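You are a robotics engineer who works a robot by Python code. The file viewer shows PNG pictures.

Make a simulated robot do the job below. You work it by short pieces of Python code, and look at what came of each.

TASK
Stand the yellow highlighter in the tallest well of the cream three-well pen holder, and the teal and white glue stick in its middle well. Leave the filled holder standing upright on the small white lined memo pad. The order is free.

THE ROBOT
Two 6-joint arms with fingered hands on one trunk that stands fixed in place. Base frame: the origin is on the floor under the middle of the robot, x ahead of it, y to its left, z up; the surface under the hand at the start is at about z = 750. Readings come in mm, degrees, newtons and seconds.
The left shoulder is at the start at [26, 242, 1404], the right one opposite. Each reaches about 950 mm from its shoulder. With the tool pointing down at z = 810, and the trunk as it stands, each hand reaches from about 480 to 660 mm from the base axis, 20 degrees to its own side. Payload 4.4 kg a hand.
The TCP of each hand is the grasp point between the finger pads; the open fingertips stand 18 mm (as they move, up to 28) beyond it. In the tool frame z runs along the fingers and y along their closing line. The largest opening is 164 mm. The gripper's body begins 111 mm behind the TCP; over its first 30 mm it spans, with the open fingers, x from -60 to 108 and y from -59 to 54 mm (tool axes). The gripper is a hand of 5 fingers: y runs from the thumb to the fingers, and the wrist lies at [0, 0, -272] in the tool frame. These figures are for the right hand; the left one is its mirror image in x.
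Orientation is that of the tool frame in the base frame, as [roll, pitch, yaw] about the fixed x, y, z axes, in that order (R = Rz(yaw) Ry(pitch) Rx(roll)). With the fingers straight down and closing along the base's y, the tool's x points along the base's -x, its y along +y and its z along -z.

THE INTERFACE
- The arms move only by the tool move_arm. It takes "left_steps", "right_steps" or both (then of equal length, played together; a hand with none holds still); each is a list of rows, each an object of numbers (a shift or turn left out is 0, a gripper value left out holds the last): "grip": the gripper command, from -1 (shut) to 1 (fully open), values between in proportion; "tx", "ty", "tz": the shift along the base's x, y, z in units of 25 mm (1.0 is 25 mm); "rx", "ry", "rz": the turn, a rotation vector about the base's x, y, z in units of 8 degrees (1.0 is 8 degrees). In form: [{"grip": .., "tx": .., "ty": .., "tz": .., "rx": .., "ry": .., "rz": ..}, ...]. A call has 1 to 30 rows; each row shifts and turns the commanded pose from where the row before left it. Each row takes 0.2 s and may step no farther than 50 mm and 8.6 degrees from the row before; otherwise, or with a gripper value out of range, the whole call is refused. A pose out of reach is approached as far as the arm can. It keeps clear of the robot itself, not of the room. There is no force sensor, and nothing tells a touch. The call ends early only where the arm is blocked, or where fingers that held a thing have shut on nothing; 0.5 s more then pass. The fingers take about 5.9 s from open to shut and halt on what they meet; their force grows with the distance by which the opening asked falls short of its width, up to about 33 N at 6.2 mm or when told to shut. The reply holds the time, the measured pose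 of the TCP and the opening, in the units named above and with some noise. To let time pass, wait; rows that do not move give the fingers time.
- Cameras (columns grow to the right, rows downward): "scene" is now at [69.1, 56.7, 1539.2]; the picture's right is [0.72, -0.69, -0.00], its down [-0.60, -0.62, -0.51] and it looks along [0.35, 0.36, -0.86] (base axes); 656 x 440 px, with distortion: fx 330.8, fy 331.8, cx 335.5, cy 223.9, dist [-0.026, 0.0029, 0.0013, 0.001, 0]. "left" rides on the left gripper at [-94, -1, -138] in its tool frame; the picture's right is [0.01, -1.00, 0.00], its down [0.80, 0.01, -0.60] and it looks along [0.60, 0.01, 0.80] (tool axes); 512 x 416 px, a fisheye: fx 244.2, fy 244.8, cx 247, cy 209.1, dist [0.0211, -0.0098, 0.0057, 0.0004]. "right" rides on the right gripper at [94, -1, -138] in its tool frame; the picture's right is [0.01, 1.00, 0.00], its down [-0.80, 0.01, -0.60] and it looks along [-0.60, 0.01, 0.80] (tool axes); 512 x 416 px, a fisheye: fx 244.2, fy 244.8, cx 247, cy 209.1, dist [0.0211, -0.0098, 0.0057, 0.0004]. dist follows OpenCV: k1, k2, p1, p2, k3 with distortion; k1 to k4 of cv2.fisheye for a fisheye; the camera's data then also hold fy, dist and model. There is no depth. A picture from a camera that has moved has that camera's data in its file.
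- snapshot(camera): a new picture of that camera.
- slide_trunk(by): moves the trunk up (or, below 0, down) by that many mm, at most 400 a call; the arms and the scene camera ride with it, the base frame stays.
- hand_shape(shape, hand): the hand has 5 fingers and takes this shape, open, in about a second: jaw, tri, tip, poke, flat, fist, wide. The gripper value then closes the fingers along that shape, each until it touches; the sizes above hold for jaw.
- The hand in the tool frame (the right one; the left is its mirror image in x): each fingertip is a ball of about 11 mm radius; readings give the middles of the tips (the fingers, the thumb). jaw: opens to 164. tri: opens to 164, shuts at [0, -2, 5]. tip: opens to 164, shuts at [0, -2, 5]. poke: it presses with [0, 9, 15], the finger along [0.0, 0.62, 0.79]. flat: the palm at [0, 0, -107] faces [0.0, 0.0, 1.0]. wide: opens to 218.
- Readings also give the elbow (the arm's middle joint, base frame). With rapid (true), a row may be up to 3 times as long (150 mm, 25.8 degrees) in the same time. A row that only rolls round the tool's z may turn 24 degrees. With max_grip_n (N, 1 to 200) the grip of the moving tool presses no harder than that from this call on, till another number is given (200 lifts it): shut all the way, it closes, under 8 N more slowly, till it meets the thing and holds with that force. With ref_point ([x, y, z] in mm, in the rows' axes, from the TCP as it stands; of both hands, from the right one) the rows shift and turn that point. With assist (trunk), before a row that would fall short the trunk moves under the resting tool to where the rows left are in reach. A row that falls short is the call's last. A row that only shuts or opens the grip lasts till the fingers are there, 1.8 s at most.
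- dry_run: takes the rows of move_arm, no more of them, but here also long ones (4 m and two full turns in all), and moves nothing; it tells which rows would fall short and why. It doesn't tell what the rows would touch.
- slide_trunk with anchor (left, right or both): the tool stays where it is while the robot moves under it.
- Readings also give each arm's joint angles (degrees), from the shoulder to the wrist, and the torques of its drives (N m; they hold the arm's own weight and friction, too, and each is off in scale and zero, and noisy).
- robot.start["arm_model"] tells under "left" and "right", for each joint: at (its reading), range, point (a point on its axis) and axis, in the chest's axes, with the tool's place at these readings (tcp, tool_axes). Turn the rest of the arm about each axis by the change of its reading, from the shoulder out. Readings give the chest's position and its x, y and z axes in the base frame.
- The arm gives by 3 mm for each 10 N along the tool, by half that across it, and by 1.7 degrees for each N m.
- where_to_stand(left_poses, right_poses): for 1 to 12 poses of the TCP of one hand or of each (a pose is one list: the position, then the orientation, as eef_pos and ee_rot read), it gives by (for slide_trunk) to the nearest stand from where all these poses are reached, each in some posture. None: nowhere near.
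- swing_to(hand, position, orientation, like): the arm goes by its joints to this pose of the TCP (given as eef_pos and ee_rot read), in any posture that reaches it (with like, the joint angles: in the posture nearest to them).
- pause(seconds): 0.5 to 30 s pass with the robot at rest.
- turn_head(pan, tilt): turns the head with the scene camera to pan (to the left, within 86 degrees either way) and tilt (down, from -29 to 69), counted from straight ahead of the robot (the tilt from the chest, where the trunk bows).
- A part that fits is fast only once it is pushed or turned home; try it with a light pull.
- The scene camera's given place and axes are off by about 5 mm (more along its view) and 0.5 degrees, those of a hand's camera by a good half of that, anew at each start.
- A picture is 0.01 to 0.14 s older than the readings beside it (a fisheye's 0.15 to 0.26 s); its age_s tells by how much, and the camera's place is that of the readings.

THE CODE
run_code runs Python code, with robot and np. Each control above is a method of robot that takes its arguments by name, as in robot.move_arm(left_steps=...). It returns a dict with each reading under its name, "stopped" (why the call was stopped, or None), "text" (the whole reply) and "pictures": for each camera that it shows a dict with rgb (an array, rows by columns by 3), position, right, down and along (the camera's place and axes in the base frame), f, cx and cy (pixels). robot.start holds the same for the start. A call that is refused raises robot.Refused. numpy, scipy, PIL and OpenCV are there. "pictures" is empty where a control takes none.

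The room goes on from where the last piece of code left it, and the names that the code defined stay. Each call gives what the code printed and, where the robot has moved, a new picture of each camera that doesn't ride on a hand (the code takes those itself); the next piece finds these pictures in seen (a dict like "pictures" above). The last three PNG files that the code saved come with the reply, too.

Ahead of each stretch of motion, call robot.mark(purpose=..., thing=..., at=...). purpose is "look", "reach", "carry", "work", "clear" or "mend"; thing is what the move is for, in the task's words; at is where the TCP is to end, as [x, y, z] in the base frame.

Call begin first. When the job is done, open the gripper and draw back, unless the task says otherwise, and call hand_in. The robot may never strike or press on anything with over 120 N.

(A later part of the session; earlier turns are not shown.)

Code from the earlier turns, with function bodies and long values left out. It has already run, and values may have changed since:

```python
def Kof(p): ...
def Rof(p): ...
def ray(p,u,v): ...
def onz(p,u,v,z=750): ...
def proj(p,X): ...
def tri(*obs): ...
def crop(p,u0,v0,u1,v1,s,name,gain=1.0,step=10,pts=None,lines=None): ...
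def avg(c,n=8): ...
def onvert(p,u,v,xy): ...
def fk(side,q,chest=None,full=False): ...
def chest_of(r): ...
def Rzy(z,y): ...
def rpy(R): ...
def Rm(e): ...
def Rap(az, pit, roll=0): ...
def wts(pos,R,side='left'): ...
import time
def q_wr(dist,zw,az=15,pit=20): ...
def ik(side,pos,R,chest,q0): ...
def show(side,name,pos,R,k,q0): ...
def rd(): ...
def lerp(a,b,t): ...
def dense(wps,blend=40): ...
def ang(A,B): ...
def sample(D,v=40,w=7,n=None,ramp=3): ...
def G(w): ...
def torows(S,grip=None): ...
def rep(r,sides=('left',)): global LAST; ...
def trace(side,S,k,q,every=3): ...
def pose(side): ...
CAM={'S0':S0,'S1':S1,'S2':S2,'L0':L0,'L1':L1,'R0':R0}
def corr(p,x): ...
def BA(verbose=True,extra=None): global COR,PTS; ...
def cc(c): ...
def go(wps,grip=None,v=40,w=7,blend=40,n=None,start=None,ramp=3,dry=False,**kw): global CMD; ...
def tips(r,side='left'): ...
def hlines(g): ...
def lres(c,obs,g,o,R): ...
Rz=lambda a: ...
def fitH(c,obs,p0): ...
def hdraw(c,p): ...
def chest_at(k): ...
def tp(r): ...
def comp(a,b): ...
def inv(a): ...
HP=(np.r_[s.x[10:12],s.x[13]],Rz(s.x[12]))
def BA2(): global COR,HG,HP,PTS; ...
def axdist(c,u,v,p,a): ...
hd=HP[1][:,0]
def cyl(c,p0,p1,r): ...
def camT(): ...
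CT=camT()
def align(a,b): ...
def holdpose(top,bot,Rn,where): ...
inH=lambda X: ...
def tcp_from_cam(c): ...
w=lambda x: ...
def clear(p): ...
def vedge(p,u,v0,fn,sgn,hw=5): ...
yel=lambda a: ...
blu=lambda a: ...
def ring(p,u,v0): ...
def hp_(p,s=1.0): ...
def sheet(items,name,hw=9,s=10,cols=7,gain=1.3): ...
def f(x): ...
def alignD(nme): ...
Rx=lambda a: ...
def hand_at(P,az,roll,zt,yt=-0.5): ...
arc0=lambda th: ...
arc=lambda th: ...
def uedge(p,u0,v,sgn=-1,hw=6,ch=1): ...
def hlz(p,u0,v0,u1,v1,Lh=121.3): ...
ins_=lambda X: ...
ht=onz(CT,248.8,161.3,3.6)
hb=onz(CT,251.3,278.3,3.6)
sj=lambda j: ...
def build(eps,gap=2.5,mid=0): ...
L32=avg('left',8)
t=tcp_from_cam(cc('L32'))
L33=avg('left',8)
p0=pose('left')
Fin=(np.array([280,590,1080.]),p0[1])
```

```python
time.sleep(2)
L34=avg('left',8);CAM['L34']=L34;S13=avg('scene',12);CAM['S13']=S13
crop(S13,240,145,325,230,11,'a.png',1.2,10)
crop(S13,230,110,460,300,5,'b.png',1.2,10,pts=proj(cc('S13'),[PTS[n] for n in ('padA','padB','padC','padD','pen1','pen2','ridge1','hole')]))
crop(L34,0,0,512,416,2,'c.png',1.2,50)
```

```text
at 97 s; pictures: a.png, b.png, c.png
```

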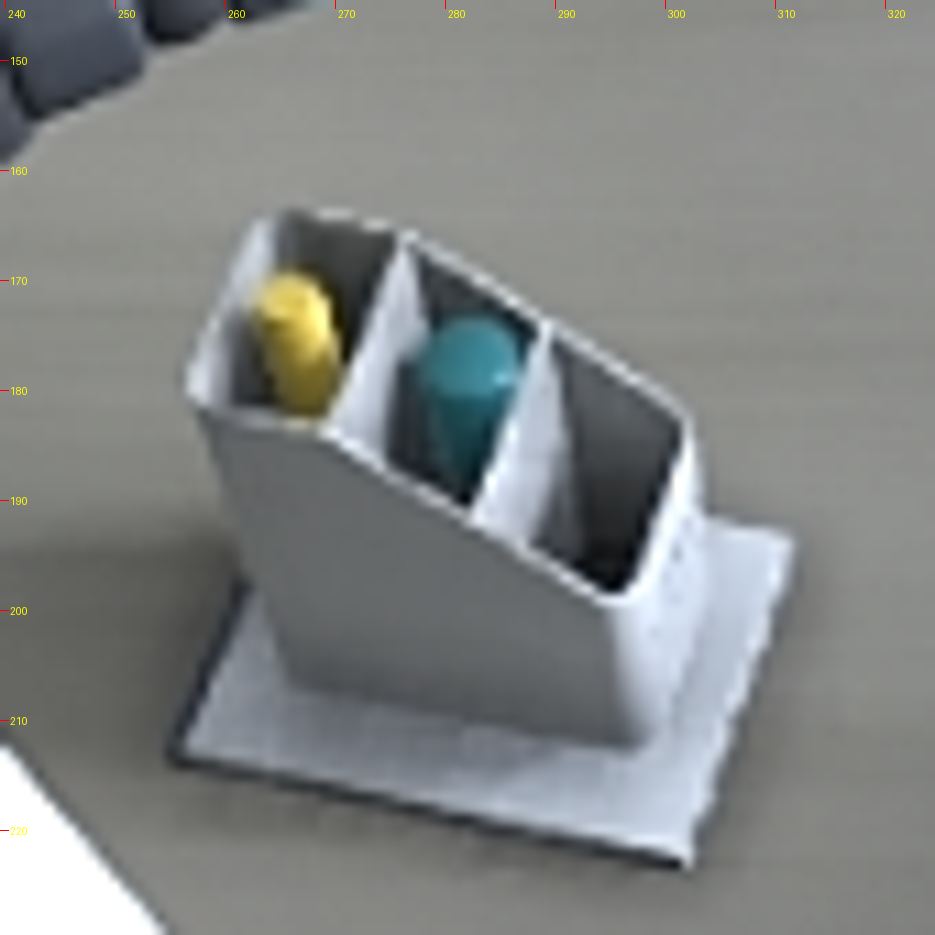

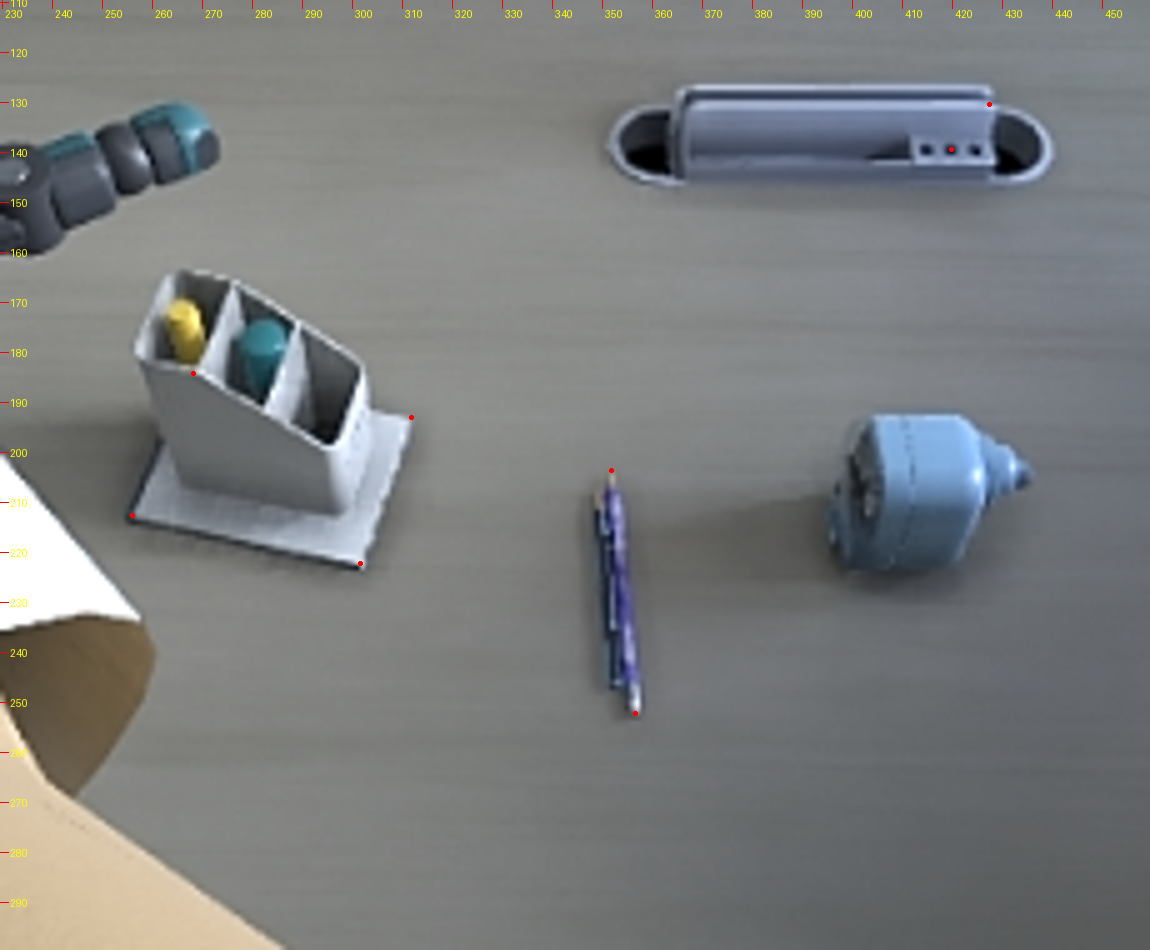

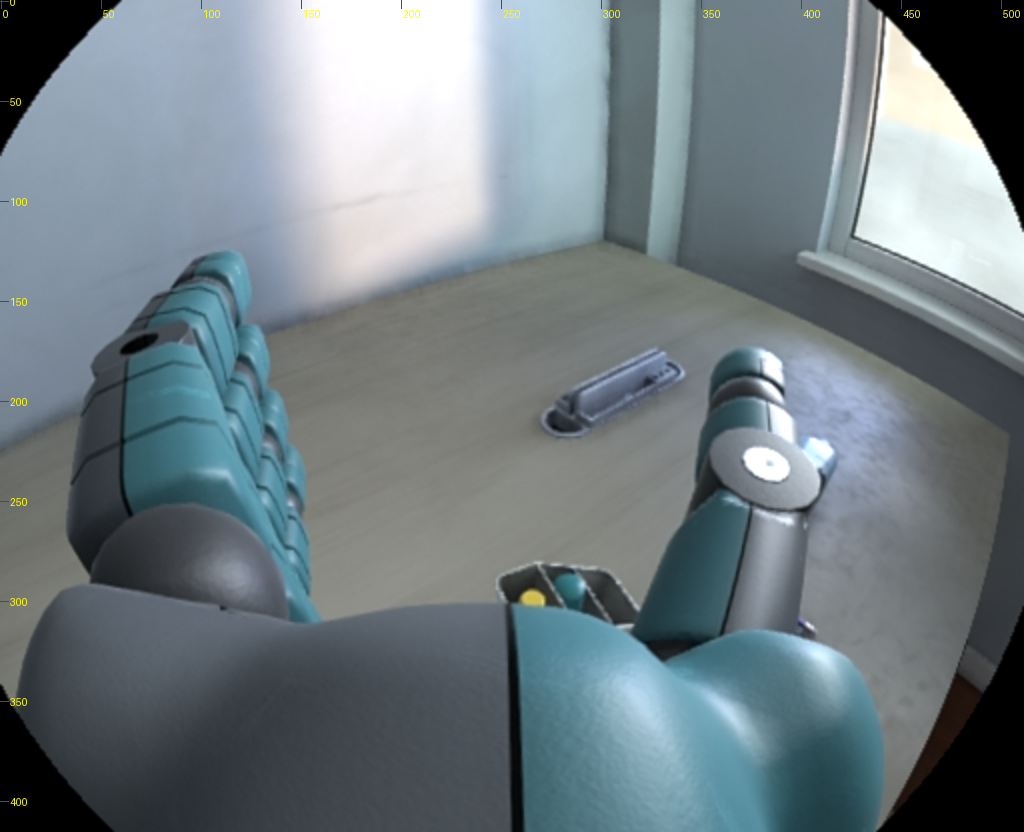

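Request:
hand_in()

```text
Handed in.
```

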